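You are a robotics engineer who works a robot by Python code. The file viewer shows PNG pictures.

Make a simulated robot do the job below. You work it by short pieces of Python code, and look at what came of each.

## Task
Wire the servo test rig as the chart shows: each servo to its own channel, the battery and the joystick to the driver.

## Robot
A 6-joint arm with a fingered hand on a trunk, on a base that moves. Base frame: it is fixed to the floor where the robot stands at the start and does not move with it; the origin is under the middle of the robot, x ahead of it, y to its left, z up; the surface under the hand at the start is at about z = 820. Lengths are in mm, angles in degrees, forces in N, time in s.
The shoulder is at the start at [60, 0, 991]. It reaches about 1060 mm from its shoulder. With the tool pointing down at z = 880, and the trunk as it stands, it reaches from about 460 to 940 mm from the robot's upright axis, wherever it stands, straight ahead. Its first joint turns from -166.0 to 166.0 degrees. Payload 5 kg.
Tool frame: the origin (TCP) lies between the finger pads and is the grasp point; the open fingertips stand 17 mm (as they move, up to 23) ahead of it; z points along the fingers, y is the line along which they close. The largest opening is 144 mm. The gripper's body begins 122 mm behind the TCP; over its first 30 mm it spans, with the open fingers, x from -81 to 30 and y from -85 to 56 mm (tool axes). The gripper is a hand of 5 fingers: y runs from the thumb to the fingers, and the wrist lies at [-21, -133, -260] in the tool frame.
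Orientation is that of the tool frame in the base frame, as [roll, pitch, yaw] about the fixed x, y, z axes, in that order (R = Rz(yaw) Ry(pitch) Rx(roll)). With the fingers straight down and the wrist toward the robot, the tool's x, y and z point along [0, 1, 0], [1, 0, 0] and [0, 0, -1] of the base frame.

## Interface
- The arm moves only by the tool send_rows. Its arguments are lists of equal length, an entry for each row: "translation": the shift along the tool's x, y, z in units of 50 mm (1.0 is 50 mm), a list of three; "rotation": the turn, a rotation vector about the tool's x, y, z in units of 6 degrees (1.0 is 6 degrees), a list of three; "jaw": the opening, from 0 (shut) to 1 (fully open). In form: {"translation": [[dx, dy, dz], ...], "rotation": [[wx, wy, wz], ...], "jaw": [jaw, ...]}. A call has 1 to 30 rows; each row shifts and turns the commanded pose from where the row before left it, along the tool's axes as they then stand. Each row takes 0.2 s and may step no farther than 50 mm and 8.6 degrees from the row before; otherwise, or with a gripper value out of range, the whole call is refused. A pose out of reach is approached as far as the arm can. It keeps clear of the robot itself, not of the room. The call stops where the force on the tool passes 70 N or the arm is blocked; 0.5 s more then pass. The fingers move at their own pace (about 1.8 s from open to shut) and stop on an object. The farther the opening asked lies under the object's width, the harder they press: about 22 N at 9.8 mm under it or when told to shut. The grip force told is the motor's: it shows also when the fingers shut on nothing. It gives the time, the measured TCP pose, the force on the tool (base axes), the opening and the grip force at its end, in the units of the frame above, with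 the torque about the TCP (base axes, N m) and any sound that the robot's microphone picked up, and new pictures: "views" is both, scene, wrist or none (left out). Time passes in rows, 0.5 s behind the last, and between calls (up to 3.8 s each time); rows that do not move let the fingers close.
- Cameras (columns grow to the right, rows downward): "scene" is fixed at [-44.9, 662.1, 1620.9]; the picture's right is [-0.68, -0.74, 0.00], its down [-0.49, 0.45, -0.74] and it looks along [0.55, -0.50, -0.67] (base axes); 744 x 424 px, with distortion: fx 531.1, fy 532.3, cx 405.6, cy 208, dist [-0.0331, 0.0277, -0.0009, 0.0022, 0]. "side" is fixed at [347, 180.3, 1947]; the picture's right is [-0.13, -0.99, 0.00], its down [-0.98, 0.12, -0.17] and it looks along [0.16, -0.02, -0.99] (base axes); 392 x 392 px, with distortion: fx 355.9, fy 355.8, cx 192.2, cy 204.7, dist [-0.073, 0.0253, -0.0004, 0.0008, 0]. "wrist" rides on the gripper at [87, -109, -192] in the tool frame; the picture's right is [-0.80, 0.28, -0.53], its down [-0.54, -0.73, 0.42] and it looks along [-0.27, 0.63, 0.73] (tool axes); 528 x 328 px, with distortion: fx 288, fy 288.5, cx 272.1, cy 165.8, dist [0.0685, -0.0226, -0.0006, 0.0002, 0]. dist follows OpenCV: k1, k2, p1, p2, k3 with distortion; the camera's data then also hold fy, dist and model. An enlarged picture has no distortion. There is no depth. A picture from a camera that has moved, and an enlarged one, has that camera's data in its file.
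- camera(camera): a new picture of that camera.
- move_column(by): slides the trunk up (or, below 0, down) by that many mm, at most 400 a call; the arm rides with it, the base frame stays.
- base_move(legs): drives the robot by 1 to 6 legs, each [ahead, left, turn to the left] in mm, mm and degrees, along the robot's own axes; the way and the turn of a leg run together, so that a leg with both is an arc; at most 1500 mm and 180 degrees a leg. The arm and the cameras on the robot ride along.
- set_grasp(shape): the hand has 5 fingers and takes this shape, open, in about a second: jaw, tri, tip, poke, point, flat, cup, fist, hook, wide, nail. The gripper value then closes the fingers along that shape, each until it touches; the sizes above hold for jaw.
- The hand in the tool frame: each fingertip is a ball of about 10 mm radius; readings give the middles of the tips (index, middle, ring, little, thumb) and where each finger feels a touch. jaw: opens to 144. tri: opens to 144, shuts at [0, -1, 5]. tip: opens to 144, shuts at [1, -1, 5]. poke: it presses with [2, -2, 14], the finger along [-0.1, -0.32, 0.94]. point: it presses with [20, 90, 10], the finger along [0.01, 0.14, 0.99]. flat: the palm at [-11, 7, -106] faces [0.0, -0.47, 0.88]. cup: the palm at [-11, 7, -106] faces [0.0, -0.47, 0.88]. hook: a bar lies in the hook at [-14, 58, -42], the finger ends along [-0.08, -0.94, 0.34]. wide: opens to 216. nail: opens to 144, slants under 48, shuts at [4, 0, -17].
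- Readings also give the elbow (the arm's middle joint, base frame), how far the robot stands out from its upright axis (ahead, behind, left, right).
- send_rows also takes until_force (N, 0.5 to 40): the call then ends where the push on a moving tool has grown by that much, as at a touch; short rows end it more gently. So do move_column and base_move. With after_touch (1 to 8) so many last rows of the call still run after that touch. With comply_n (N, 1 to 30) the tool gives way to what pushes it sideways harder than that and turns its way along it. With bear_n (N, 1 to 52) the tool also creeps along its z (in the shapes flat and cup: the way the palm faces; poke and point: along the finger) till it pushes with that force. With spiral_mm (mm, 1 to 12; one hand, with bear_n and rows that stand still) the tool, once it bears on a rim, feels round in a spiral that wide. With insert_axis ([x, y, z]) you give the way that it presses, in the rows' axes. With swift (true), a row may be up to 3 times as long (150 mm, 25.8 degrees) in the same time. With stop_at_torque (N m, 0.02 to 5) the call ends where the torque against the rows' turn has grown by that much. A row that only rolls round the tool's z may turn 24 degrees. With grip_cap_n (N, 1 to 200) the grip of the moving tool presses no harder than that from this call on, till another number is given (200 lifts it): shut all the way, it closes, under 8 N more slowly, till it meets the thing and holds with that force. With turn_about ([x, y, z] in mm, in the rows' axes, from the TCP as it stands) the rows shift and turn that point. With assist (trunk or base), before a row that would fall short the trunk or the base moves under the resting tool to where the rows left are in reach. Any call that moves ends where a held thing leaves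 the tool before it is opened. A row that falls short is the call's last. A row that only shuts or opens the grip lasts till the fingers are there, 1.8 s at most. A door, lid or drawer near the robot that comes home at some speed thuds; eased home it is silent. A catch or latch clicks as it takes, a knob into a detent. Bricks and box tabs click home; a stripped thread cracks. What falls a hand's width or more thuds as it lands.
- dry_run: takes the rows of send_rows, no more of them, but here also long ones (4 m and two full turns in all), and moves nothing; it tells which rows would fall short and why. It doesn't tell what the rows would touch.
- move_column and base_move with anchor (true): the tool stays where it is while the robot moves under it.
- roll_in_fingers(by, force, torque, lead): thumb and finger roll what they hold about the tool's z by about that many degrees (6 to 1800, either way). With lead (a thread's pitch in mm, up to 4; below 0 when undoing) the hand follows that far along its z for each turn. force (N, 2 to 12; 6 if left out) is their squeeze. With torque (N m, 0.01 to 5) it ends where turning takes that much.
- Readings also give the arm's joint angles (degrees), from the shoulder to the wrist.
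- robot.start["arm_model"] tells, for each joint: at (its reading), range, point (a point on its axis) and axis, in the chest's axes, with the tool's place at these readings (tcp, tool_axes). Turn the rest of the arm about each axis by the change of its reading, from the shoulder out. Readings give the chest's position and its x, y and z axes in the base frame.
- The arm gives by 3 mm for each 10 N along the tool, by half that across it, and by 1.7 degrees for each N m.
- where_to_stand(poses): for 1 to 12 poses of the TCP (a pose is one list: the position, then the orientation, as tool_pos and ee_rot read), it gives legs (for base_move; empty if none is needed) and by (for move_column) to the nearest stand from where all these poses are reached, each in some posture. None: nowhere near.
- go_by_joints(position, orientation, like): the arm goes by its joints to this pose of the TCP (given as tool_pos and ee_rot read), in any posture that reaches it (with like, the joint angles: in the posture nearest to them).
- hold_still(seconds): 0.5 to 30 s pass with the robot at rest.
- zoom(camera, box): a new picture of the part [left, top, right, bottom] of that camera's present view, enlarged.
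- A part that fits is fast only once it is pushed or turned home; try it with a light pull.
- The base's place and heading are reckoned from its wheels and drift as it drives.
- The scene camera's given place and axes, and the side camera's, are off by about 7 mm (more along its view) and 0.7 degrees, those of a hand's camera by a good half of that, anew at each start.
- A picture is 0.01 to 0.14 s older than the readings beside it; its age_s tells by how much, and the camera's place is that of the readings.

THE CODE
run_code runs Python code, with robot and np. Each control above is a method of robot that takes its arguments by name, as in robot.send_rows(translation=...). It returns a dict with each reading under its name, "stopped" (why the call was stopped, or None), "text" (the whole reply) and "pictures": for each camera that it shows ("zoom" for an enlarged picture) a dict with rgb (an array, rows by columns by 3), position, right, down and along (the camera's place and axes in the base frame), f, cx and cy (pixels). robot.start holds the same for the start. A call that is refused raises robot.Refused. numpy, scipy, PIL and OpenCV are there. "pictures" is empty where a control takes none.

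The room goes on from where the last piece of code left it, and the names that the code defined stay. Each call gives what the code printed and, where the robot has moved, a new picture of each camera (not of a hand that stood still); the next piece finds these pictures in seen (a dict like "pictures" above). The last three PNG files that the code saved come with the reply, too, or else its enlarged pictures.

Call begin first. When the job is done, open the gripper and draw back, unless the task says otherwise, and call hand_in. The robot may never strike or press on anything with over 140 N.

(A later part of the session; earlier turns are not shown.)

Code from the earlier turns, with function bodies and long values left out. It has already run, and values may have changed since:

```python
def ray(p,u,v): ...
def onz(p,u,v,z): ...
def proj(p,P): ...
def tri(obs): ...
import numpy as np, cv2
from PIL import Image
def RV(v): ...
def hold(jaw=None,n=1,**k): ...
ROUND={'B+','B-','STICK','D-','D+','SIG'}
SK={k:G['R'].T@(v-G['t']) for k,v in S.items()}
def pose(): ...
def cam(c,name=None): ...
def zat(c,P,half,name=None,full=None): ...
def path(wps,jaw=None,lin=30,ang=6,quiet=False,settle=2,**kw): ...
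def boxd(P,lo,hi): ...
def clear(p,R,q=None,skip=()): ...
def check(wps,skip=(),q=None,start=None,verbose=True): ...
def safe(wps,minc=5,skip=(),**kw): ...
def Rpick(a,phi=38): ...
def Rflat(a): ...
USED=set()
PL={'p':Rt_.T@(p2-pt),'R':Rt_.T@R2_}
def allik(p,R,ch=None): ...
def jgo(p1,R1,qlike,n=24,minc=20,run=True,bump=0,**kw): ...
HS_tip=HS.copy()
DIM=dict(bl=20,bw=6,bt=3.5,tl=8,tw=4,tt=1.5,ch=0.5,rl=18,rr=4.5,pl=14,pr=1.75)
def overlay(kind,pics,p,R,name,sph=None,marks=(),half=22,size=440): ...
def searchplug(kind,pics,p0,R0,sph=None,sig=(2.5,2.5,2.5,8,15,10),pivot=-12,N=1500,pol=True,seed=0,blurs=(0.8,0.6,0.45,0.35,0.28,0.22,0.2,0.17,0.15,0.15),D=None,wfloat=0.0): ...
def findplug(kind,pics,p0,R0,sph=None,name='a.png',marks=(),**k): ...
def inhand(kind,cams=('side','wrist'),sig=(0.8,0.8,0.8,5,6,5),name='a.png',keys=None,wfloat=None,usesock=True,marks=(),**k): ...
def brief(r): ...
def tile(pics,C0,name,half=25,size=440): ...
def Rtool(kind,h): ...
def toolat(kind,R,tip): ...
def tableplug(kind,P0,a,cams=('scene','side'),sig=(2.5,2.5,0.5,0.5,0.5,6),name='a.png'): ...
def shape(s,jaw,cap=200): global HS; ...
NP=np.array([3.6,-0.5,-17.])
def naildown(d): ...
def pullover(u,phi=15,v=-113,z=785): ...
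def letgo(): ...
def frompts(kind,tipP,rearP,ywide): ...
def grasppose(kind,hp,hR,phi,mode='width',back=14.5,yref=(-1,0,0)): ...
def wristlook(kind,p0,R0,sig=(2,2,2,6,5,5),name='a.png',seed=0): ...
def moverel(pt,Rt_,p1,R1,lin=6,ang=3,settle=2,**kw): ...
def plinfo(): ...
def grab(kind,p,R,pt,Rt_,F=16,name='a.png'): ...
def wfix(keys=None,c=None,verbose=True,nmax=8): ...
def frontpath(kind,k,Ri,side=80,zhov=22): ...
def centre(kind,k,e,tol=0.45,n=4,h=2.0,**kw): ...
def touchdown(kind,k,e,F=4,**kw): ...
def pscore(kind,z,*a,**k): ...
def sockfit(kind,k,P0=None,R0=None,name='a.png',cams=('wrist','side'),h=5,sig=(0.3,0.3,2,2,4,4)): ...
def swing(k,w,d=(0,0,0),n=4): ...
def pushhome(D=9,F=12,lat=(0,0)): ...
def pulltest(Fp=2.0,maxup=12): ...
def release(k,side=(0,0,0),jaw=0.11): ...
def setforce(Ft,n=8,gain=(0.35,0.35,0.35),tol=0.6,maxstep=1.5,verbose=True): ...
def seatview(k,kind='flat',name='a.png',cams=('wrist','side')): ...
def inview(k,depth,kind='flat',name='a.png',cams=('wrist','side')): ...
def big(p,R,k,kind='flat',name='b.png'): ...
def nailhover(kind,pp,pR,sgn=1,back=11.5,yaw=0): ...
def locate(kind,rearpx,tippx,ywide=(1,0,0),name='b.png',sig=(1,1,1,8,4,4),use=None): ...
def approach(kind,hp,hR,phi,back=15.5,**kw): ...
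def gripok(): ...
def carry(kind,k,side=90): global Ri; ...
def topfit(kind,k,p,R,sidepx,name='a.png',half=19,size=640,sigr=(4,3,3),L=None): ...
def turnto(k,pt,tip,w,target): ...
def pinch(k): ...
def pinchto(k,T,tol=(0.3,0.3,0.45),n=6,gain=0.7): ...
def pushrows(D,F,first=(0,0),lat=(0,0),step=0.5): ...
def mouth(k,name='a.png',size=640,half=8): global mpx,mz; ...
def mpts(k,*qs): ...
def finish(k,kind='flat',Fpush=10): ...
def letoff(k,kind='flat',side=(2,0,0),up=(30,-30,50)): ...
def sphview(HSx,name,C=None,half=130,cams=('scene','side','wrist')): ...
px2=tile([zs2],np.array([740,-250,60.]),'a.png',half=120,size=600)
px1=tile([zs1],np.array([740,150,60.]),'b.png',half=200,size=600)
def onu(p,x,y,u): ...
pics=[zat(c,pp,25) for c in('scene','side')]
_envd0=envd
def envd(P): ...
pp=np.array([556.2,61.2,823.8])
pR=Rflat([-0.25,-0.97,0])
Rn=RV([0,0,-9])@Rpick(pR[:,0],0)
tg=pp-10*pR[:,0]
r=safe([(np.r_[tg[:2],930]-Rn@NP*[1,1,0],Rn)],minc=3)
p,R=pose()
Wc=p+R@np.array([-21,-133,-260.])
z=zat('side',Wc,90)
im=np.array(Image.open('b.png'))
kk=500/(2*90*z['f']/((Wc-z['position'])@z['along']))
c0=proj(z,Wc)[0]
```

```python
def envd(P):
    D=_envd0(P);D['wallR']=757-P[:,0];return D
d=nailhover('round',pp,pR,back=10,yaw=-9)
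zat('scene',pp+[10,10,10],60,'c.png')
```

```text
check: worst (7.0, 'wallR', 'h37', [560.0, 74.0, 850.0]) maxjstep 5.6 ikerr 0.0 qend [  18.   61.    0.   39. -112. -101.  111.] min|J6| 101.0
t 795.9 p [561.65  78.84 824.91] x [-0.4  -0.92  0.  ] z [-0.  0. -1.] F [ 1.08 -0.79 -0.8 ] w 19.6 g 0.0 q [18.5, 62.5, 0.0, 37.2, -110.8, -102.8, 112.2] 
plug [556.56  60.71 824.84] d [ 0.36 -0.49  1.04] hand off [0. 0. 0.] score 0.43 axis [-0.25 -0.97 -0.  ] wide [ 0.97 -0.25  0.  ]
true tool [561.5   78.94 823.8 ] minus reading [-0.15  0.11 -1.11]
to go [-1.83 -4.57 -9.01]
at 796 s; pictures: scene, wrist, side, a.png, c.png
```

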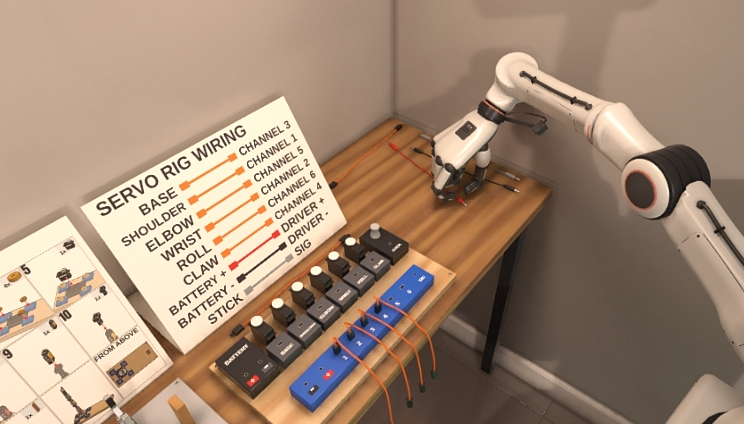

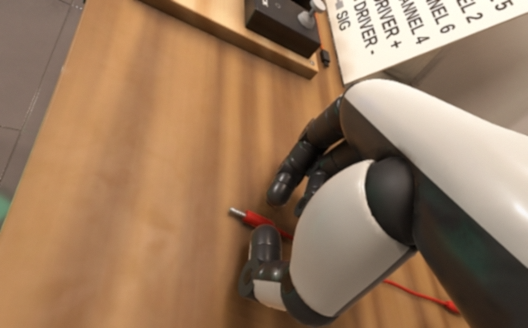

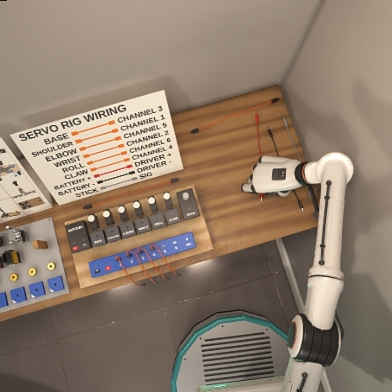

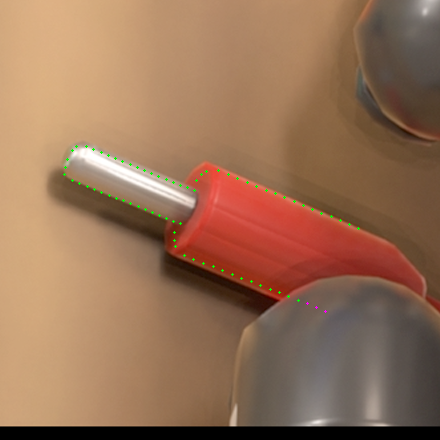

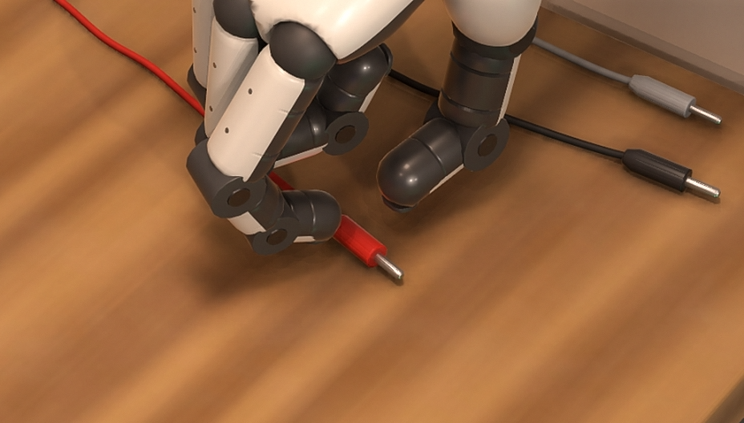

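```python
r=naildown(d)
zat('wrist',pose()[0]+[0,-5,10],35,'b.png')
if gripok():
    r=pullover(490)
    if r and not r['stopped']:
        zat('wrist',pose()[0],45,'c.png')
        letgo()
        C0=np.array([487,-120,772.]);pics=[zat(c,C0,40) for c in('scene','side','wrist')]
        pxf=tile(pics,C0,'a.png',half=35)
```

```text
z 814.4 p [561.29  71.39] F [-0.2   0.03  1.5 ] w 20.0 g 0.0 touch [[9.0, 15.3, -6.4], None, None, None, None] | stopped in row 12: the force on the tool changed by as much as was asked; the commanded pose now lies on the row's line, as far along as the tool got | []
z 814.3 p [561.36  71.18] F [-0.13  1.04  2.6 ] w 3.4 g 5.1 touch [[5.8, 3.6, -9.5], None, None, None, [3.9, -6.7, -12.7]] | None | ['mean force: [0.32, 0.44, 2.55]']
z 827.3 p [560.31  70.95] F [ 0.6  -1.22 -0.2 ] w 2.8 g 5.0 touch [[1.1, 2.9, -9.4], None, None, None, [2.6, -4.7, -10.9]] | None | ['mean force: [-0.02, -0.13, 0.43]']
check: worst (11.6, 'table', 'h10', [550.0, 51.0, 828.0]) maxjstep 10.0 ikerr 0.0 qend [ 37.  35.   0. 129. -61. -92. -37.] min|J6| 72.0
t 811.8 p [ 489.48 -103.42  787.11] x [ 0.   -0.26 -0.97] z [ 0.    0.97 -0.26] F [-0.2   0.03 -0.2 ] w 2.5 g 5.2 q [37.2, 34.5, 0.0, 129.4, -60.9, -92.0, -36.9]
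at 821 s; pictures: scene, wrist, side, b.png, c.png, a.png
```

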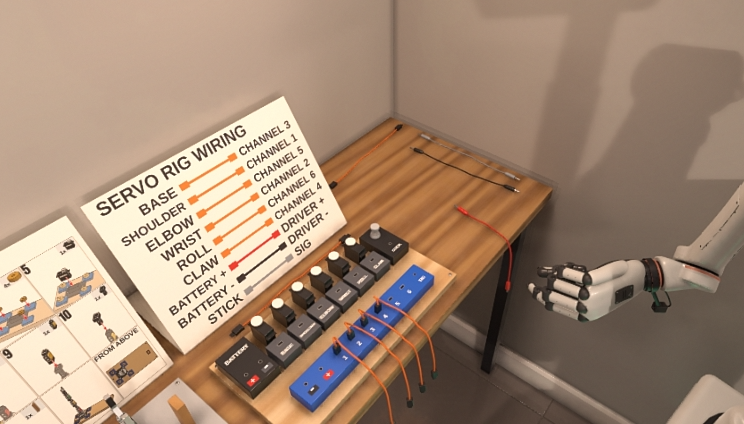

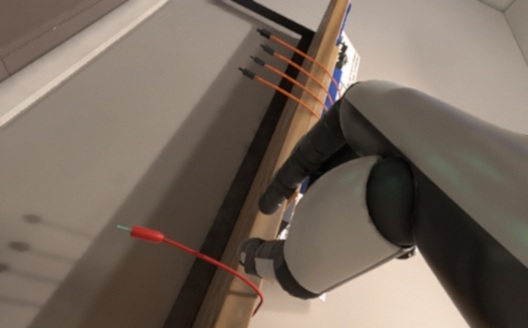

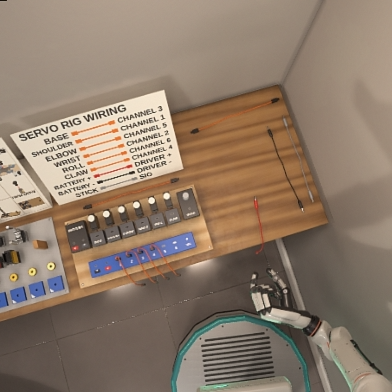

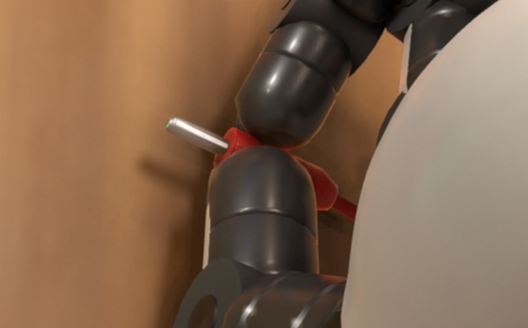

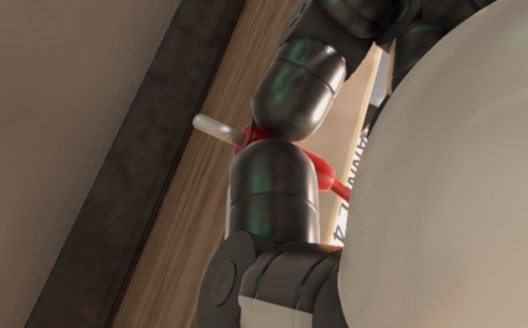

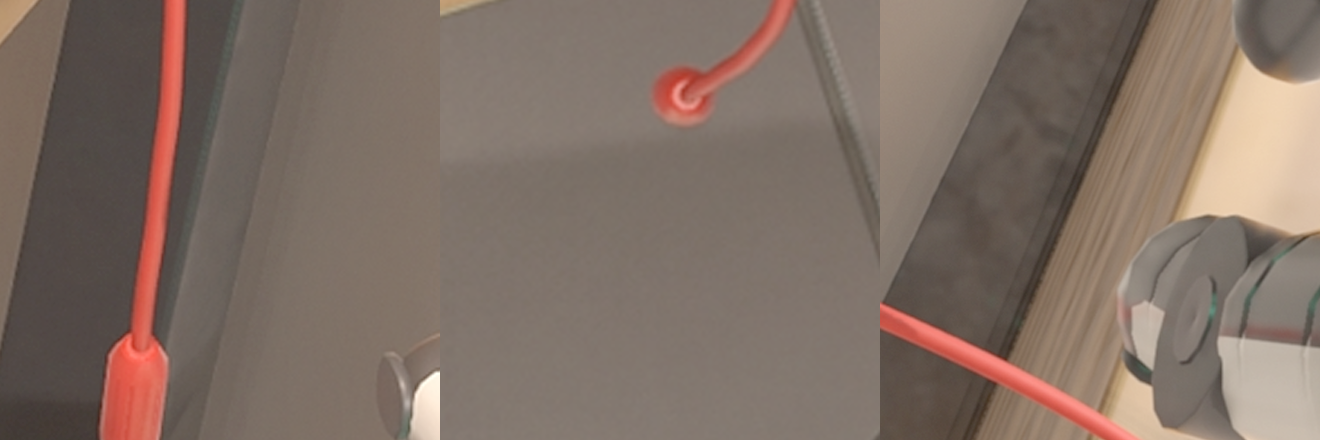

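```python
w0=seen['wrist']['rgb'].astype(int);w1=cam('wrist');
def redc(im,box):
    a=im[box[1]:box[3],box[0]:box[2]].astype(int);m=(a[...,0]>1.8*a[...,1])&(a[...,0]>90);ys,xs=np.nonzero(m);return xs.min()+box[0],round(xs.mean()+box[0],1),round(ys.mean()+box[1],1),len(xs)
print(redc(w0,(60,200,180,270)),redc(w1['rgb'],(60,200,180,270)))
sc=cam('scene');C0,err=tri([(sc,508,286),(w1,147,235)]);print(C0,err)
pics=[zat(c,C0,40) for c in('scene','side','wrist')]
pxf=tile(pics,C0-[0,0,5],'a.png',half=30)
zat('side',[540,-20,820],130,'b.png')
```

```text
(np.int64(131), np.float64(151.9), np.float64(235.7), 476) (np.int64(131), np.float64(151.8), np.float64(235.7), 475)
[ 509.13 -104.84  695.91] [1.14, 1.14]
at 821 s; pictures: a.png, b.png
```

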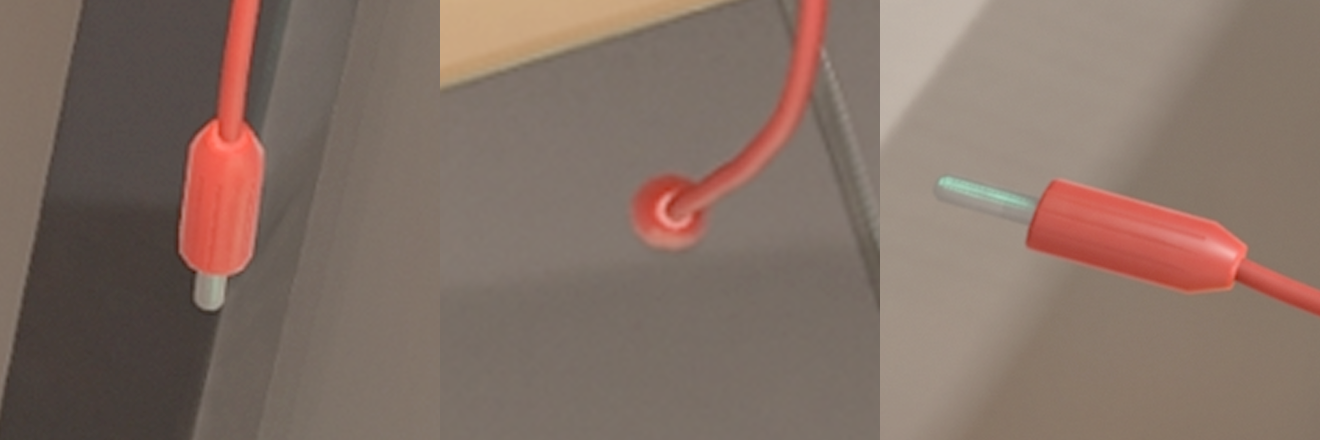

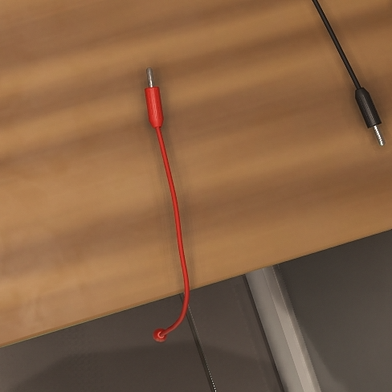

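```python
rear=tri([pxf(230,141),pxf(678,212)]);print(rear)
zw=pics[2];dep=(rear[0]-zw['position'])@zw['along'];print('depth',dep)
rearw=tri([pxf(230,141),pxf(678,212),pxf(1243,263)]);tipw=tri([pxf(208,304),pxf(936,186)]);print(rearw,tipw,np.linalg.norm(rearw[0]-tipw[0]))
hp,hR=frompts('round',tipw[0],rearw[0],[1,0,0])
res=[]
for rr in (4.5,4.75,5.0):
    for pr_ in (1.75,2.0):
        for pl in (13,14):
            D=dict(DIM,rr=rr,pr=pr_,pl=pl,rl=20)
            p_,R_,s=searchplug('round',pics,hp,hR,None,sig=(1,1,1,0,4,4),N=300,pol=False,D=D,wfloat=np.array([2.,2,2]));res.append((round(s,3),rr,pr_,pl,p_.round(1).tolist(),R_[:,0].round(2).tolist(),searchplug.off.round(1).tolist()))
for x in sorted(res,reverse=True)[:6]: print(x)
_,DIM['rr'],DIM['pr'],DIM['pl']=max(res)[:4];DIM['rl']=20
hp,hR=findplug('round',pics,hp,hR,None,sig=(1,1,1,0,4,4),pol=False,wfloat=np.array([2.,2,2]),name=None)
overlay('round',[dict(z,position=z['position']+searchplug.off*(z['cam']=='wrist')) for z in pics],hp,hR,'a.png',half=26)
for yr in ([-1,0,0],[-1,0.3,0]):
    pg,Rg_=grasppose('round',hp,hR,34,yref=yr);print(allik(pg,Rg_),clear(pg,Rg_)[:2])
```

```text
(array([ 508.91, -104.04,  707.2 ]), [0.14, 0.14])
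depth 270.083770639247
(array([ 507.42, -104.41,  710.17]), [0.82, 1.07, 0.58]) (array([ 512.79, -104.38,  669.52]), [0.42, 0.42]) 41.00589733237663
(np.float64(0.491), 5.0, 1.75, 14, [512.2, -103.9, 681.8], [0.14, -0.0, -0.99], [1.2, -0.3, -1.6])
(np.float64(0.485), 5.0, 1.75, 13, [512.0, -104.0, 681.8], [0.14, -0.01, -0.99], [0.7, 0.4, -1.5])
(np.float64(0.482), 4.75, 1.75, 14, [512.1, -103.9, 681.5], [0.15, 0.01, -0.99], [1.0, 0.1, -1.9])
(np.float64(0.478), 5.0, 2.0, 14, [512.2, -103.9, 681.8], [0.14, -0.01, -0.99], [1.2, -0.0, -1.5])
(np.float64(0.478), 5.0, 2.0, 13, [512.2, -103.9, 681.6], [0.14, -0.01, -0.99], [1.3, -0.1, -1.6])
(np.float64(0.473), 4.75, 1.75, 13, [512.0, -103.9, 681.5], [0.13, -0.01, -0.99], [0.7, 0.3, -1.8])
plug [ 511.98 -103.97  681.98] d [ 1.02  0.42 -1.42] hand off [ 0.94 -0.26 -1.36] score 0.49 axis [ 0.14 -0.01 -0.99] wide [ 0.99 -0.    0.14]
[array([ 33.,  35.,   0., 125.,  68.,  67., 110.]), array([ 33.,  35.,   0., 125., -76., -67., -33.])] [(36.7, 'table', 'h26'), (80.2, 'wallR', 'h37')]
[array([ 28.,  33.,   0., 136.,  97.,  64.,  99.]), array([ 28.,  33.,   0., 136., -49., -64., -47.])] [(28.7, 'table', 'h26'), (118.8, 'board', 'h28')]
at 821 s; pictures: a.png
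```

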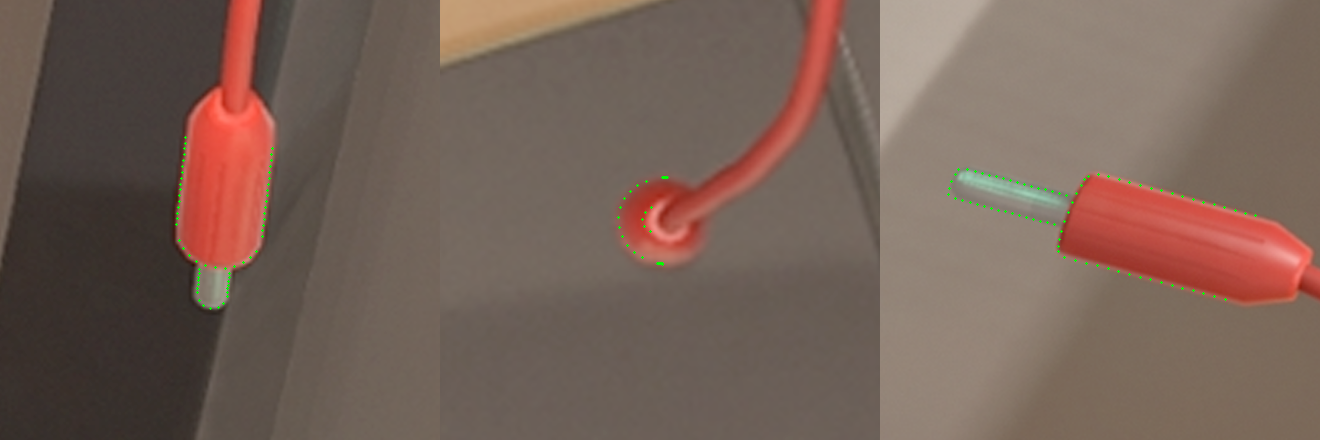

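```python
hold(0.17,n=1)
p,R,pt,Rt_=approach('round',hp,hR,34,back=15.5,via=[(pose()[0]+[15,-15,-20],pose()[1])])
zat('scene',hp+[0,0,30],70,'b.png')
```

```text
grasp clearance [(36.5, 'table', 'h26'), (80.3, 'wallR', 'h37')]
check: worst (58.4, 'table', 'h26', [506.0, -130.0, 716.0]) maxjstep 6.6 ikerr 0.0 qend [ 35.  31.   0. 129. -78. -68. -33.] min|J6| 68.0
t 823.3 p [ 506.45 -130.56  715.51] x [ 0.12 -0.57 -0.81] z [ 0.08  0.82 -0.56] F [-0.53 -0.11  0.5 ] w 25.1 g 0.1 q [34.7, 31.3, 0.0, 129.2, -77.6, -67.7, -32.9] 
plug [ 511.14 -102.1   681.85] d [-0.84  1.87 -0.13] hand off [0. 0. 0.] score 0.51 axis [ 0.12 -0.01 -0.99] wide [ 0.99 -0.    0.12]
plug [ 509.89 -101.31  682.29] d [ 0.41  0.64 -2.42] hand off [0. 0. 0.] score 0.48 axis [ 0.14 -0.03 -0.99] wide [ 0.99 -0.    0.14]
== residual [ 1.36  0.23 14.27] [ 0.41  1.42 -1.01]
plug [ 509.21 -101.44  680.95] d [-2.03  0.16  0.13] hand off [0. 0. 0.] score 0.53 axis [ 0.14 -0.03 -0.99] wide [ 0.99 -0.    0.14]
== residual [-0.45  2.   -0.1 ] [-0.09  0.08 -0.1 ]
at 826 s; pictures: scene, wrist, side, c.png, a.png, b.png
```

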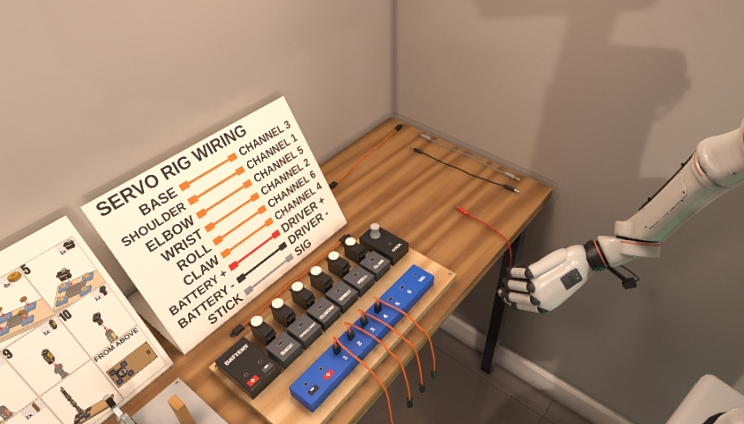

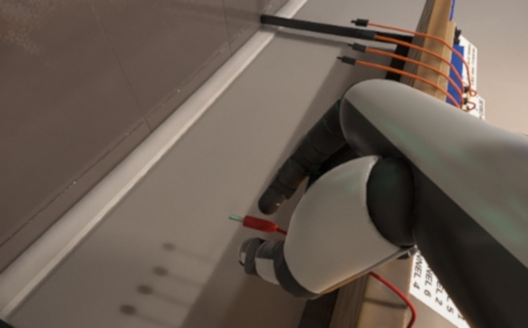

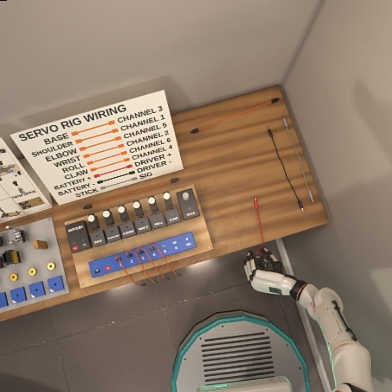

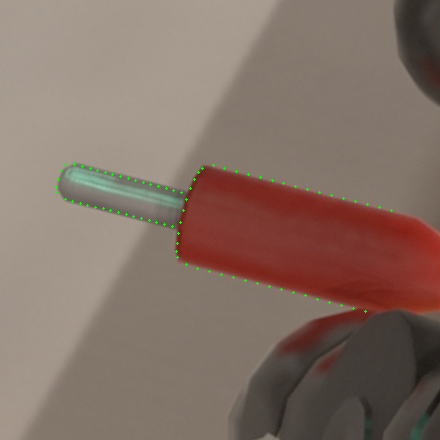

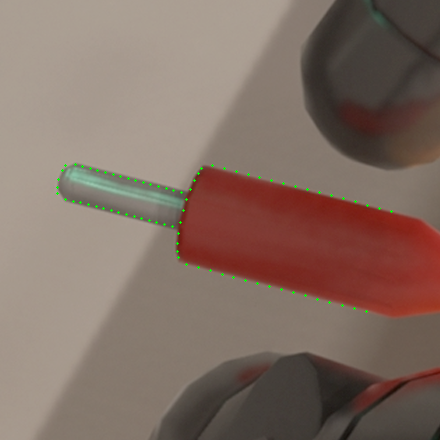

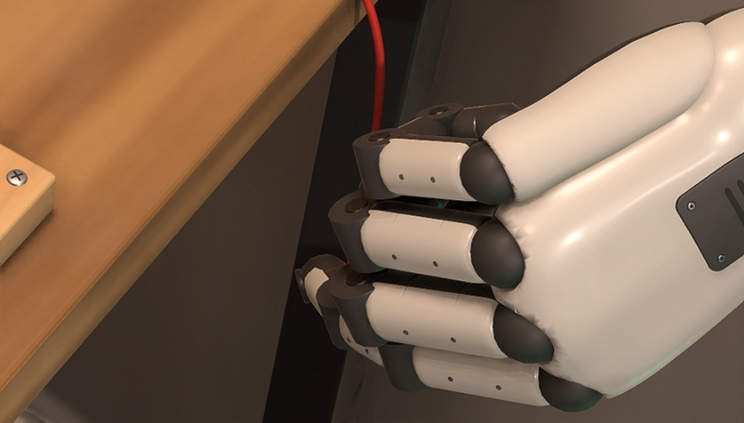

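```python
def touches(n=5):
    A=[]
    for i in range(n):
        r=hold(n=1);t=r['touch']
        if t and t[0] and t[4]: A.append([t[0],t[4],r['fingertips'][0],r['fingertips'][4]])
    if not A: print('no touch');return None
    A=np.array(A).mean(0);print('touch idx',A[0],'thumb',A[1],'centres',A[2],A[3],'mid',(A[0]+A[1])/2);return A
r=hold(0.0,n=4,grip_cap_n=5);brief(r)
A=touches()
p2,R2,pt2,Rt2=wristlook('round',p,R,sig=(1.5,1.5,1.5,0,4,4),name='a.png')
PL.update(p=Rt2.T@(p2-pt2),R=Rt2.T@R2);plinfo()
```

```text
z 700.6 p [ 507.33 -106.37] F [ 0.15  0.28 -0.4 ] w 0.1 g 4.9 touch [[2.2, 4.8, 5.3], None, None, None, [0.7, -4.9, 5.4]] | None | ['mean force: [0.03, -0.13, -0.21]']
touch idx [1.9  5.4  5.24] thumb [ 1.08 -5.02  5.24] centres [ 0.3 11.8  6.6] [ -0.5 -14.    5.4] mid [1.49 0.19 5.24]
plug [ 510.87 -100.86  681.5 ] d [1.66 0.58 0.55] hand off [0. 0. 0.] score 0.52 axis [ 0.21  0.   -0.98] wide [ 0.98 -0.    0.21]
in tool [13.94 -0.46 13.22] axis [ 0.81 -0.07  0.58] phi 35.6 wide [-0.05 -1.   -0.04] pinch in plug [-15.59   1.79  -0.5 ]
at 830 s; pictures: scene, wrist, side, a.png
```

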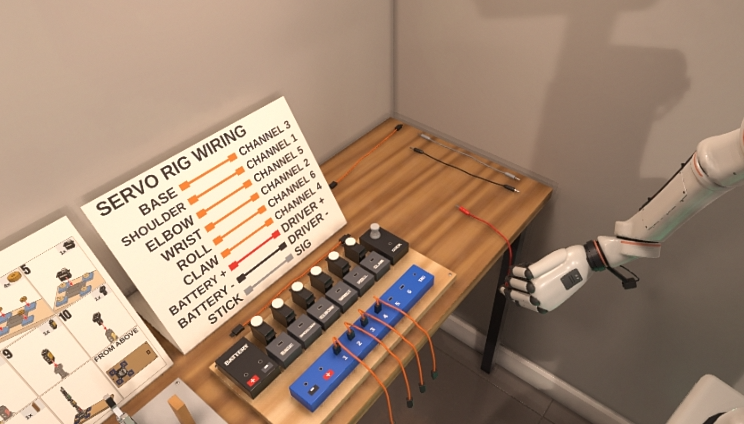

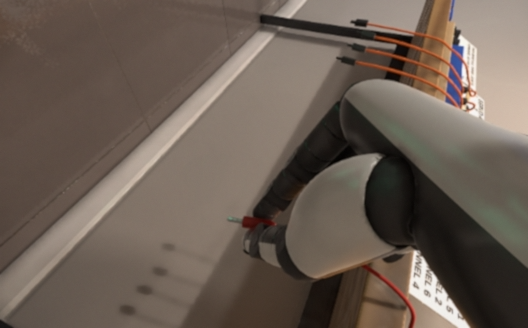

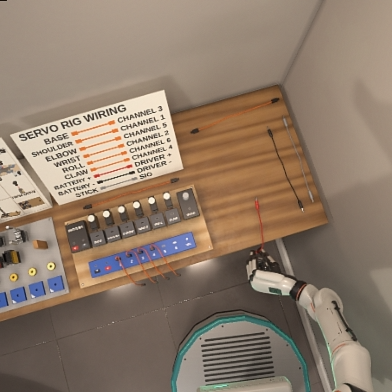

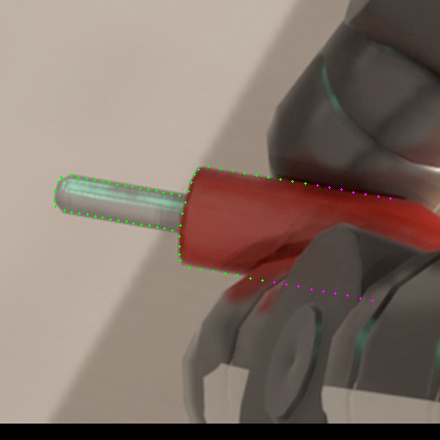

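```python
r=hold(0.0,n=4,grip_cap_n=16);brief(r);A=touches(3)
p2,R2,pt2,Rt2=wristlook('round',p2,R2,sig=(1,1,1,0,3,3),name='a.png')
PL.update(p=Rt2.T@(p2-pt2),R=Rt2.T@R2);plinfo()
def envd(P):
    D=_envd0(P);D['wallR']=757-P[:,0]
    for k_ in USED:
        s=SK[k_];D['plug'+k_]=boxd(P,s+[-5,-5,0],s+[5,5,30]) if k_ in ROUND else boxd(P,s+[-6,-3.5,0],s+[6,3.5,21])
    return D
HS=HS_tip
for yaw in (0,-20,-35,-50,-70,-90):
    h=RV([0,0,yaw])@np.array([0,1.,0]);Ri=Rtool('round',h);P=toolat('round',Ri,SK['D+']-[0,0,14])
    print(yaw,clear(P,Ri)[:3],allik(P,Ri))
```

```text
z 700.6 p [ 507.33 -106.37] F [ 0.26 -0.25  0.4 ] w 0.1 g 16.3 touch [[2.7, 5.4, 4.2], None, None, None, [2.1, -3.5, 3.9]] | None | ['mean force: [0.03, -0.28, -0.13]']
touch idx [3.03 5.13 4.23] thumb [ 2.27 -3.93  4.03] centres [ 2.4 12.5  6.4] [ -0.53 -11.57   4.33] mid [2.65 0.6  4.13]
plug [ 510.55 -102.24  680.88] d [-0.32 -1.38 -0.62] hand off [0. 0. 0.] score 0.49 axis [ 0.23 -0.01 -0.97] wide [ 0.97 -0.    0.23]
in tool [15.21 -0.06 12.44] axis [ 0.81 -0.1   0.57] phi 35.2 wide [-0.07 -1.   -0.06] pinch in plug [-16.09   2.68  -1.77]
0 [(-3.0, 'plug1', 'h9'), (5.0, 'driver', 'h8'), (25.1, 'plug2', 'h10')] [array([-31.,  16.,   0., 122., 125.,  36., 139.]), array([-31.,  16.,   0., 122., -36., -36., -22.])]
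-20 [(2.9, 'plug1', 'h8'), (5.0, 'driver', 'h8'), (31.5, 'board', 'h8')] [array([ -42.,   16.,    0.,  122., -171.,   30.,   98.]), array([-42.,  16.,   0., 122.,  24., -30., -67.])]
-35 [(5.0, 'driver', 'h8'), (6.0, 'plug1', 'h8'), (31.5, 'board', 'h8')] [array([ -50.,   20.,    0.,  117., -134.,   39.,   69.]), array([-50.,  20.,   0., 117.,  66., -39., -91.])]
-50 [(5.0, 'driver', 'h8'), (10.7, 'plug1', 'h8'), (31.5, 'board', 'h8')] [array([ -55.,   26.,    0.,  107., -113.,   53.,   52.]), array([ -55.,   26.,    0.,  107.,   95.,  -53., -100.])]
-70 [(5.0, 'driver', 'h8'), (17.9, 'plug1', 'h8'), (31.5, 'board', 'h8')] [array([ -58.,   37.,    0.,   89., -100.,   75.,   37.]), array([ -58.,   37.,    0.,   89.,  122.,  -75., -101.])]
-90 [(5.0, 'driver', 'h8'), (23.7, 'plug1', 'h0'), (29.1, 'blocks', 'h2')] [array([-58.,  51.,   0.,  65., -98.,  99.,  22.]), array([-58.,  51.,   0.,  65., 143., -99., -97.])]
at 833 s; pictures: scene, wrist, side, a.png
```

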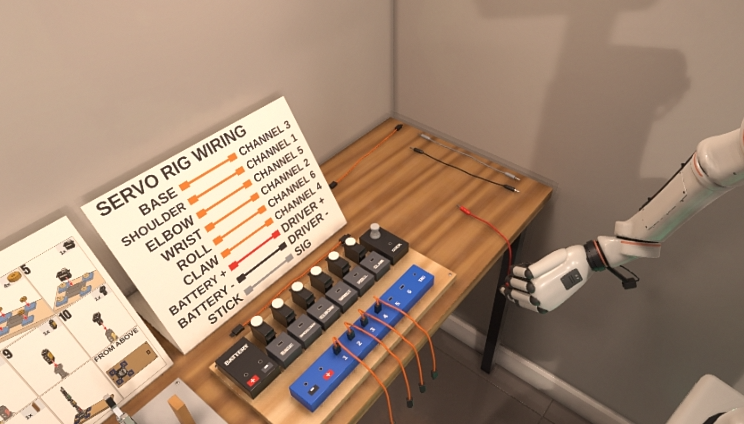

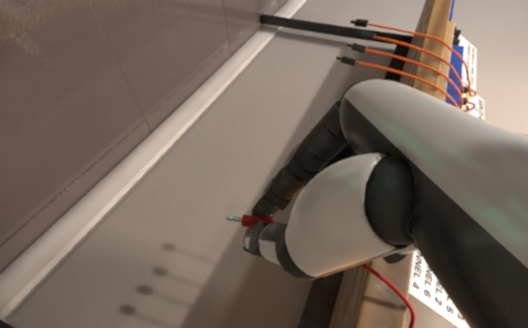

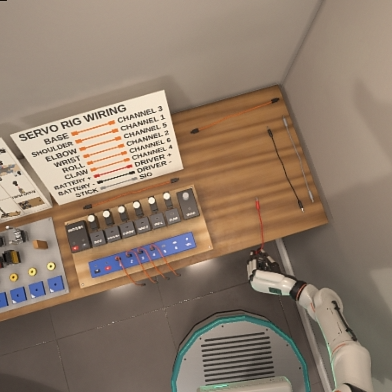

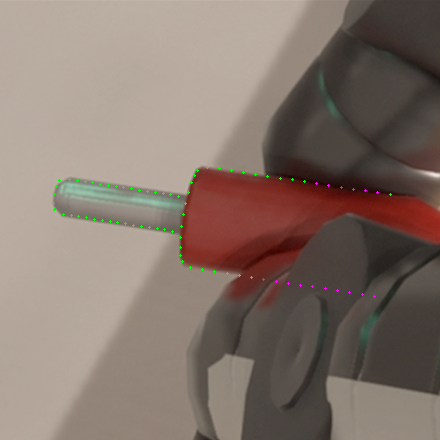

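```python
k='D+';kind='round'
p,R=pose();R0_=Rtool(kind,[0,1,0])
r=safe([(p+[0,-25,60],R),([505,-135,860],R0_),([500,-110,1000],R0_),([490,-110,1130],R0_)],lin=20)
A=touches(3)
zat('scene',pose()[0]+[0,0,-90],150,'a.png')
if A is not None and A[0][0]<4.5:
    h=RV([0,0,-50])@np.array([0,1.,0]);Ri=Rtool(kind,h);hov=toolat(kind,Ri,SK[k]+[0,0,22]);print(hov)
    r=safe([([200,-130,1130],R0_),([hov[0]+5,-135,1120],Ri)],lin=20,ang=4)
    if r and not r['stopped']:
        hold(n=5);r=safe([([hov[0]+5,-135,hov[2]+15],Ri)],lin=15);hold(n=2)
        zat('scene',[60,-80,830],170,'b.png');zat('side',[60,-80,850],110,'c.png');touches(3)
```

```text
check: worst (38.2, 'table', 'h8', [507.0, -132.0, 785.0]) maxjstep 6.7 ikerr 0.0 qend [  35.   -4.    0.  108.  -82. -101.   46.] min|J6| 67.0
t 838.7 p [ 486.83 -111.19 1130.71] x [-0.07 -0.58 -0.81] z [-0.06  0.82 -0.57] F [-0.13 -0.79 -0.8 ] w 0.1 g 16.1 q [34.7, -4.1, 0.0, 107.9, -81.7, -100.9, 46.0] 
touch idx [4.03 4.97 3.97] thumb [ 3.23 -3.67  3.67] centres [ 2.4 12.5  6.4] [  2.2 -11.5   4.5] mid [3.63 0.65 3.82]
[ 34.13  -2.26 917.94]
check: worst (85.5, 'wallR', 'h37', [463.0, -113.0, 1130.0]) maxjstep 36.7 ikerr 108.9 qend [ -40.  -21.    0.  124. -164.  -12.  125.] min|J6| 11.0
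NOT RUN: clearance/ik
at 840 s; pictures: scene, wrist, side, a.png
```

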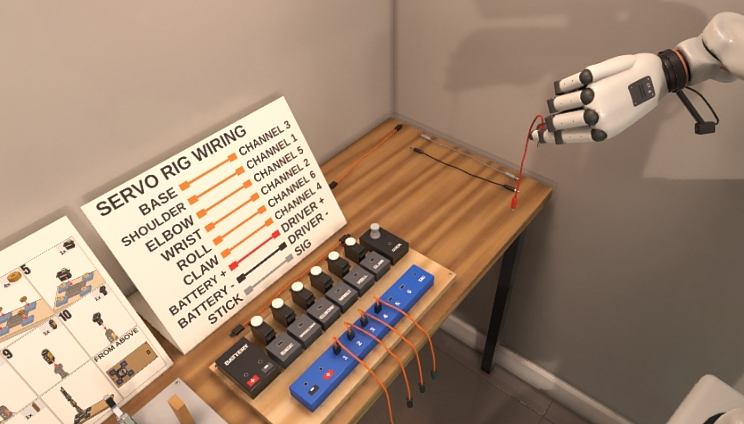

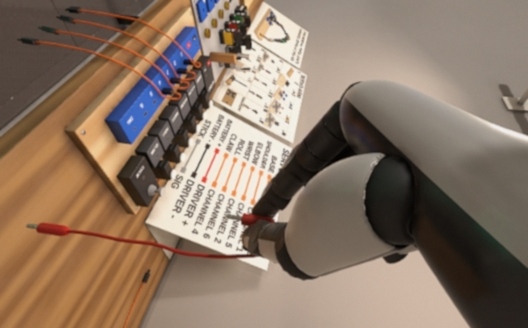

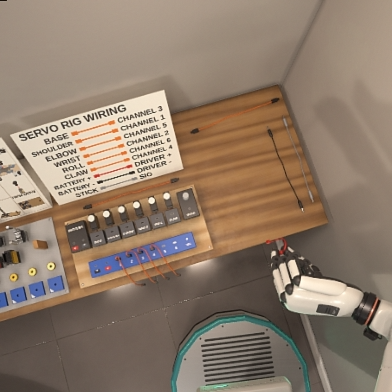

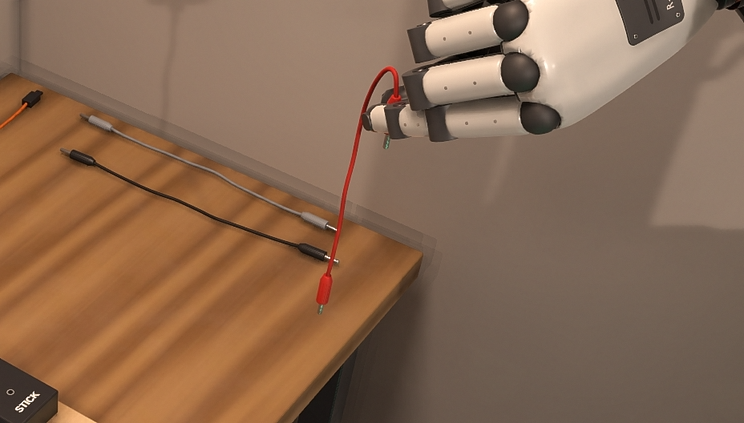

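```python
hold(n=1,grip_cap_n=10)
r=path([([470,0,1110],R0_)],lin=30)
A=touches(3)
hold(n=10);A=touches(3)
p2,R2,pt2,Rt2=wristlook('round',pose()[0]+pose()[1]@PL['p'],pose()[1]@PL['R'],sig=(1.5,1.5,1.5,0,6,4),name='a.png')
PL.update(p=Rt2.T@(p2-pt2),R=Rt2.T@R2);plinfo()
zat('side',pose()[0],35,'b.png');zat('scene',pose()[0],45,'c.png')
```

```text
t 842.4 p [ 469.29    4.81 1109.21] x [-0.07 -0.58 -0.81] z [-0.06  0.82 -0.57] F [-0.23  0.44 -0.6 ] w 1.1 g 10.4 q [24.0, 8.8, 0.0, 96.4, -85.1, -87.7, 43.2] 
touch idx [2.87 4.8  4.1 ] thumb [ 2.03 -4.07  4.13] centres [ 1.6 10.7  6.1] [  1.13 -11.8    5.03] mid [2.45 0.37 4.12]
touch idx [2.07 4.9  3.93] thumb [ 2.23 -4.1   3.3 ] centres [ 1.6 10.7  6.1] [  0.  -11.8   3.5] mid [2.15 0.4  3.62]
plug [ 468.41    5.52 1090.38] d [ 0.74 -0.92  0.58] hand off [0. 0. 0.] score 0.56 axis [-0.02 -0.01 -1.  ] wide [ 1.   -0.   -0.02]
in tool [15.6  -0.27 10.14] axis [ 0.82 -0.07  0.57] phi 34.8 wide [-0.06 -1.   -0.05] pinch in plug [-15.18   2.05  -3.77]
at 847 s; pictures: scene, wrist, side, a.png, b.png, c.png
```

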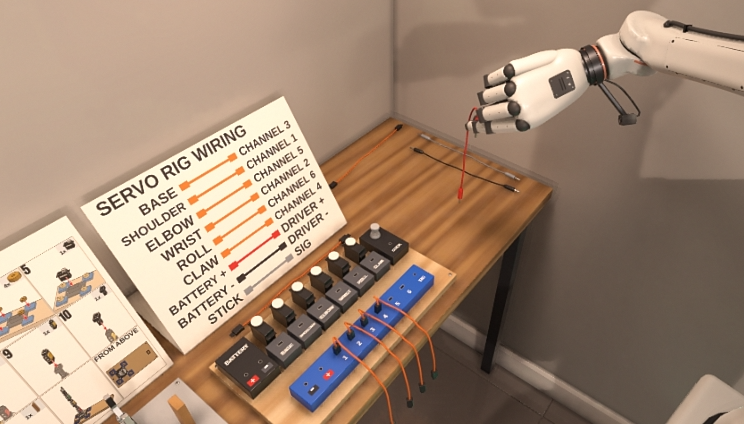

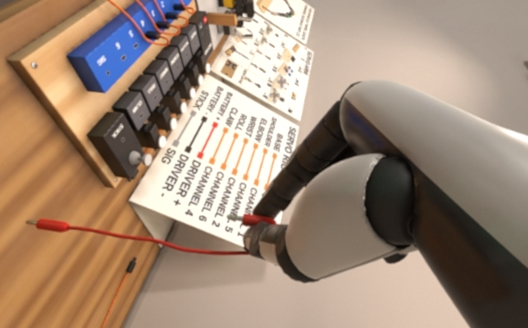

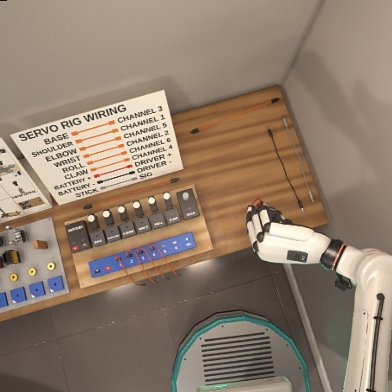

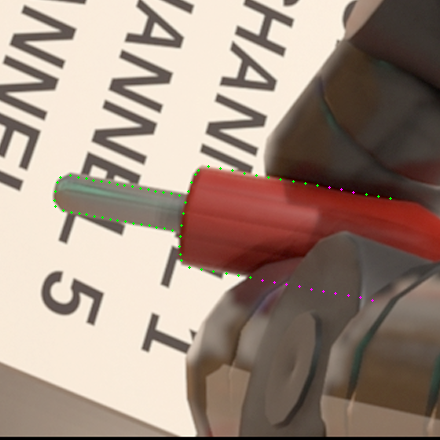

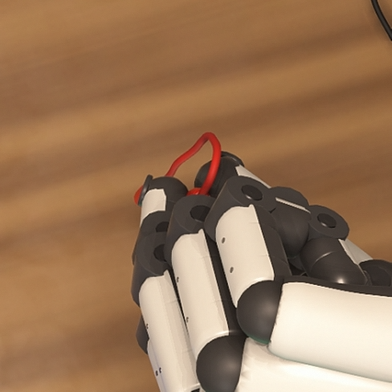

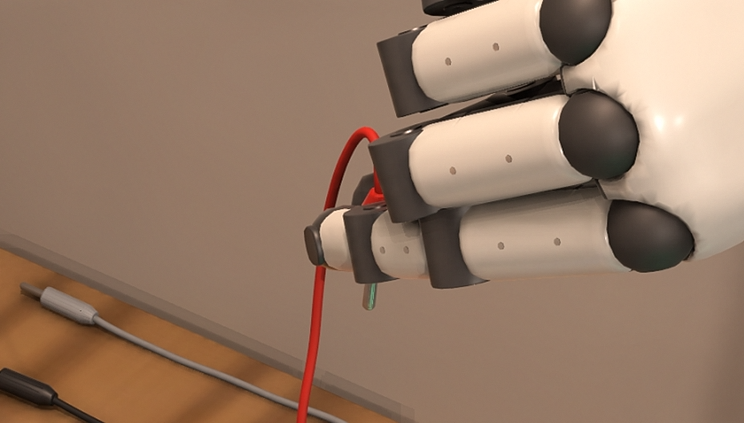

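```python
p2,R2,pt2,Rt2=inhand('round',cams=('scene','wrist'),sig=(1.2,1.2,1.2,0,4,4),name='a.png');plinfo()
h=RV([0,0,-50])@np.array([0,1.,0]);Ri=Rtool(kind,h);hov=toolat(kind,Ri,SK[k]+[0,0,22])
P1=np.array([hov[0]+5,-135,1120]);print(allik(P1,Ri))
r=safe([([300,-20,1120],R0_)])
J=jgo(P1,Ri,[-50,0,0,110,-90,50,40],run=False)
print([round(float(np.degrees(np.arccos(-(j[1]@PL['R'][:,0])[2])))) for j in J])
print(check([(np.r_[P1[:2],hov[2]+15],Ri),([hov[0]+5,-95,hov[2]+8],Ri),(hov,Ri)],q=J[-1][2],start=J[-1][:2]))
```

```text
wfix ['SIG', 'STICK', '6', '5', 'CLAW', 'ROLL', 'WRIST', 'ELBOW', 'SHOULDER', 'BASE', 'B-'] of 11 [ 0.76 -2.13 -0.   -0.04 -0.04  0.09]
true [ 470.29    3.9  1108.7 ] minus reading [ 0.87 -1.09 -0.61] [-0.2  -0.09 -0.04]
plug [ 469.28    2.3  1090.38] d [ 0.42 -0.87  0.21] hand off [-0.07 -0.04 -0.03] score 0.51 axis [-0.02 -0.01 -1.  ] wide [ 1.   -0.   -0.02]
in tool [15.85 -0.73  9.3 ] axis [ 0.82 -0.07  0.56] phi 34.5 wide [-0.06 -1.   -0.05] w 0.6 g 9.9
in tool [15.85 -0.73  9.3 ] axis [ 0.82 -0.07  0.56] phi 34.5 wide [-0.06 -1.   -0.05] pinch in plug [-14.96   1.56  -4.52]
[array([-67.,  -2.,   0., 108., -90.,  70.,  11.]), array([ -67.,   -2.,    0.,  108.,  128.,  -70., -131.])]
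check: worst (103.7, 'wallR', 'h37', [445.0, 1.0, 1111.0]) maxjstep 3.3 ikerr 0.0 qend [  6.  -6.   0. 112. -90. -67.  42.] min|J6| 67.0
t 849.2 p [ 300.75  -24.56 1120.31] x [-0.07 -0.57 -0.82] z [-0.05  0.82 -0.57] F [-0.26  0.25  0.2 ] w 0.8 g 10.3 q [5.9, -7.0, 0.0, 112.2, -90.4, -66.9, 42.2] 
q1 [-67.  -2.   0. 108. -90.  70.  11.] 0.0
clear (231.2, 'plug4', 'h0') J2min -24.0 J4max 131.0 min tool z-down 0.49
every row is in reach
code168:6: RuntimeWarning: invalid value encountered in arccos
  print([round(float(np.degrees(np.arccos(-(j[1]@PL['R'][:,0])[2])))) for j in J])
Traceback (most recent call last):
  File "code168", line 6, in <module>
    print([round(float(np.degrees(np.arccos(-(j[1]@PL['R'][:,0])[2])))) for j in J])
           ~~~~~^^^^^^^^^^^^^^^^^^^^^^^^^^^^^^^^^^^^^^^^^^^^^^^^^^^^^^^
ValueError: cannot convert float NaN to integer
at 850 s; pictures: scene, wrist, side, a.png
```

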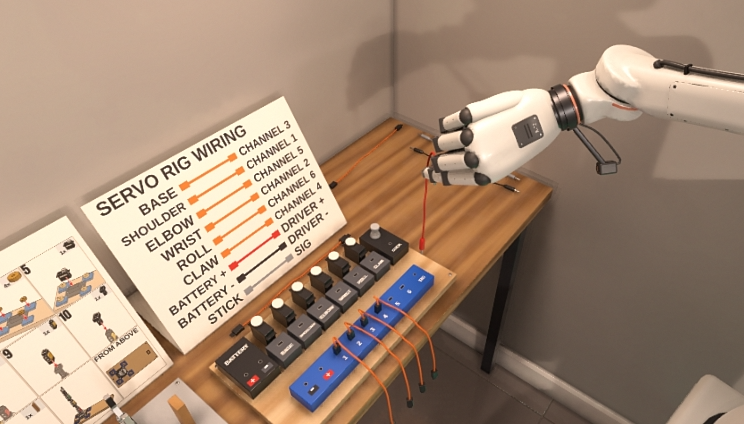

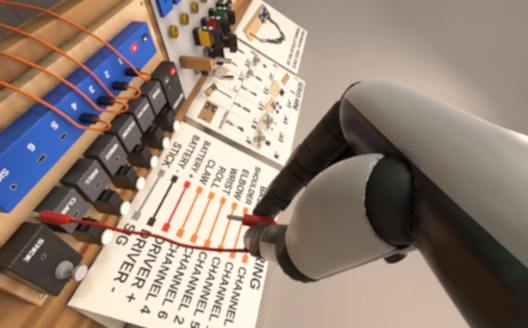

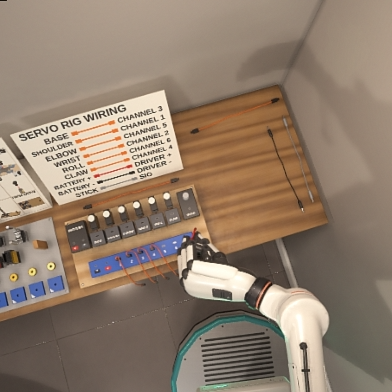

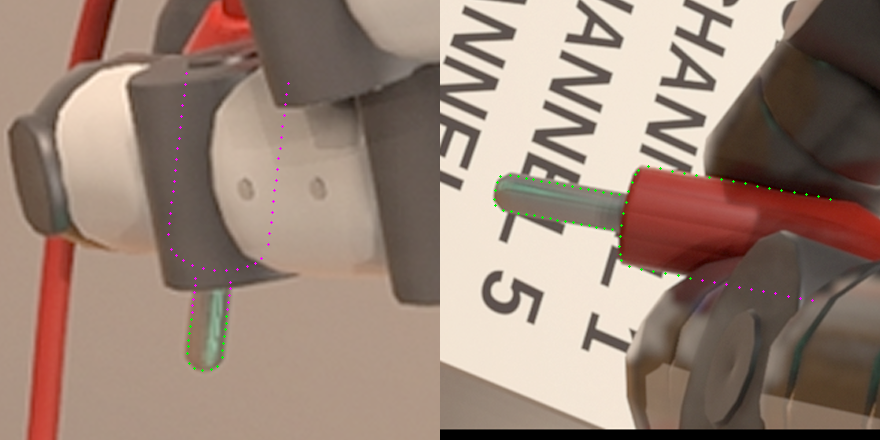

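```python
print([round(float(np.degrees(np.arccos(np.clip(-(j[1]@PL['R'][:,0])[2],-1,1))))) for j in J])
print(check([(np.r_[P1[:2],hov[2]+15],Ri),([hov[0]+5,-95,hov[2]+8],Ri),(hov,Ri)],q=J[-1][2],start=J[-1][:2]))
r=jgo(P1,Ri,[-50,0,0,110,-90,50,40])
if isinstance(r,dict) and not r['stopped'] and gripok():
    hold(n=5);r=safe([([hov[0]+5,-135,hov[2]+15],Ri)],lin=15);hold(n=2)
    zat('scene',[60,-80,830],170,'b.png');zat('side',[60,-80,850],110,'c.png');touches(3)
```

```text
[2, 2, 3, 4, 4, 5, 6, 6, 6, 7, 7, 7, 7, 7, 6, 6, 5, 5, 4, 3, 3, 2, 1, 0]
check: worst (25.1, 'plug1', 'h8', [35.0, 0.0, 917.0]) maxjstep 4.2 ikerr 0.0 qend [ -54.   23.    0.  106. -108.   53.   44.] min|J6| 53.0
(25.1, np.float64(4.23570305897432), np.float64(1.841581799717261e-10), array([ -54.45,   23.36,    0.  ,  105.53, -107.73,   52.56,   43.85]))
q1 [-67.  -2.   0. 108. -90.  70.  11.] 0.0
clear (231.2, 'plug4', 'h0') J2min -24.0 J4max 131.0 min tool z-down 0.49
every row is in reach
t 856.3 p [  41.73 -133.56 1120.81] x [-0.48 -0.32 -0.82] z [ 0.6   0.56 -0.57] F [0.33 0.15 0.5 ] w 0.7 g 10.4 q [-66.4, -2.9, 0.0, 107.7, -89.5, 69.2, 10.5] 
check: worst (100.5, 'driver', 'h0', [40.0, -135.0, 932.0]) maxjstep 4.2 ikerr 0.0 qend [ -67.   10.    0.  122. -106.   64.   44.] min|J6| 64.0
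t 860.9 p [  39.9  -135.38  932.81] x [-0.47 -0.32 -0.82] z [ 0.6   0.56 -0.56] F [ 0.59 -0.1   0.4 ] w 0.0 g 10.4 q [-66.9, 9.5, 0.0, 122.2, -105.6, 64.0, 43.8] 
touch idx [1.9  4.93 3.8 ] thumb [ 2.43 -3.47  3.07] centres [ 1.6 10.7  6.1] [ -0.5 -11.4   4.9] mid [2.17 0.73 3.43]
at 863 s; pictures: scene, wrist, side, b.png, c.png
```

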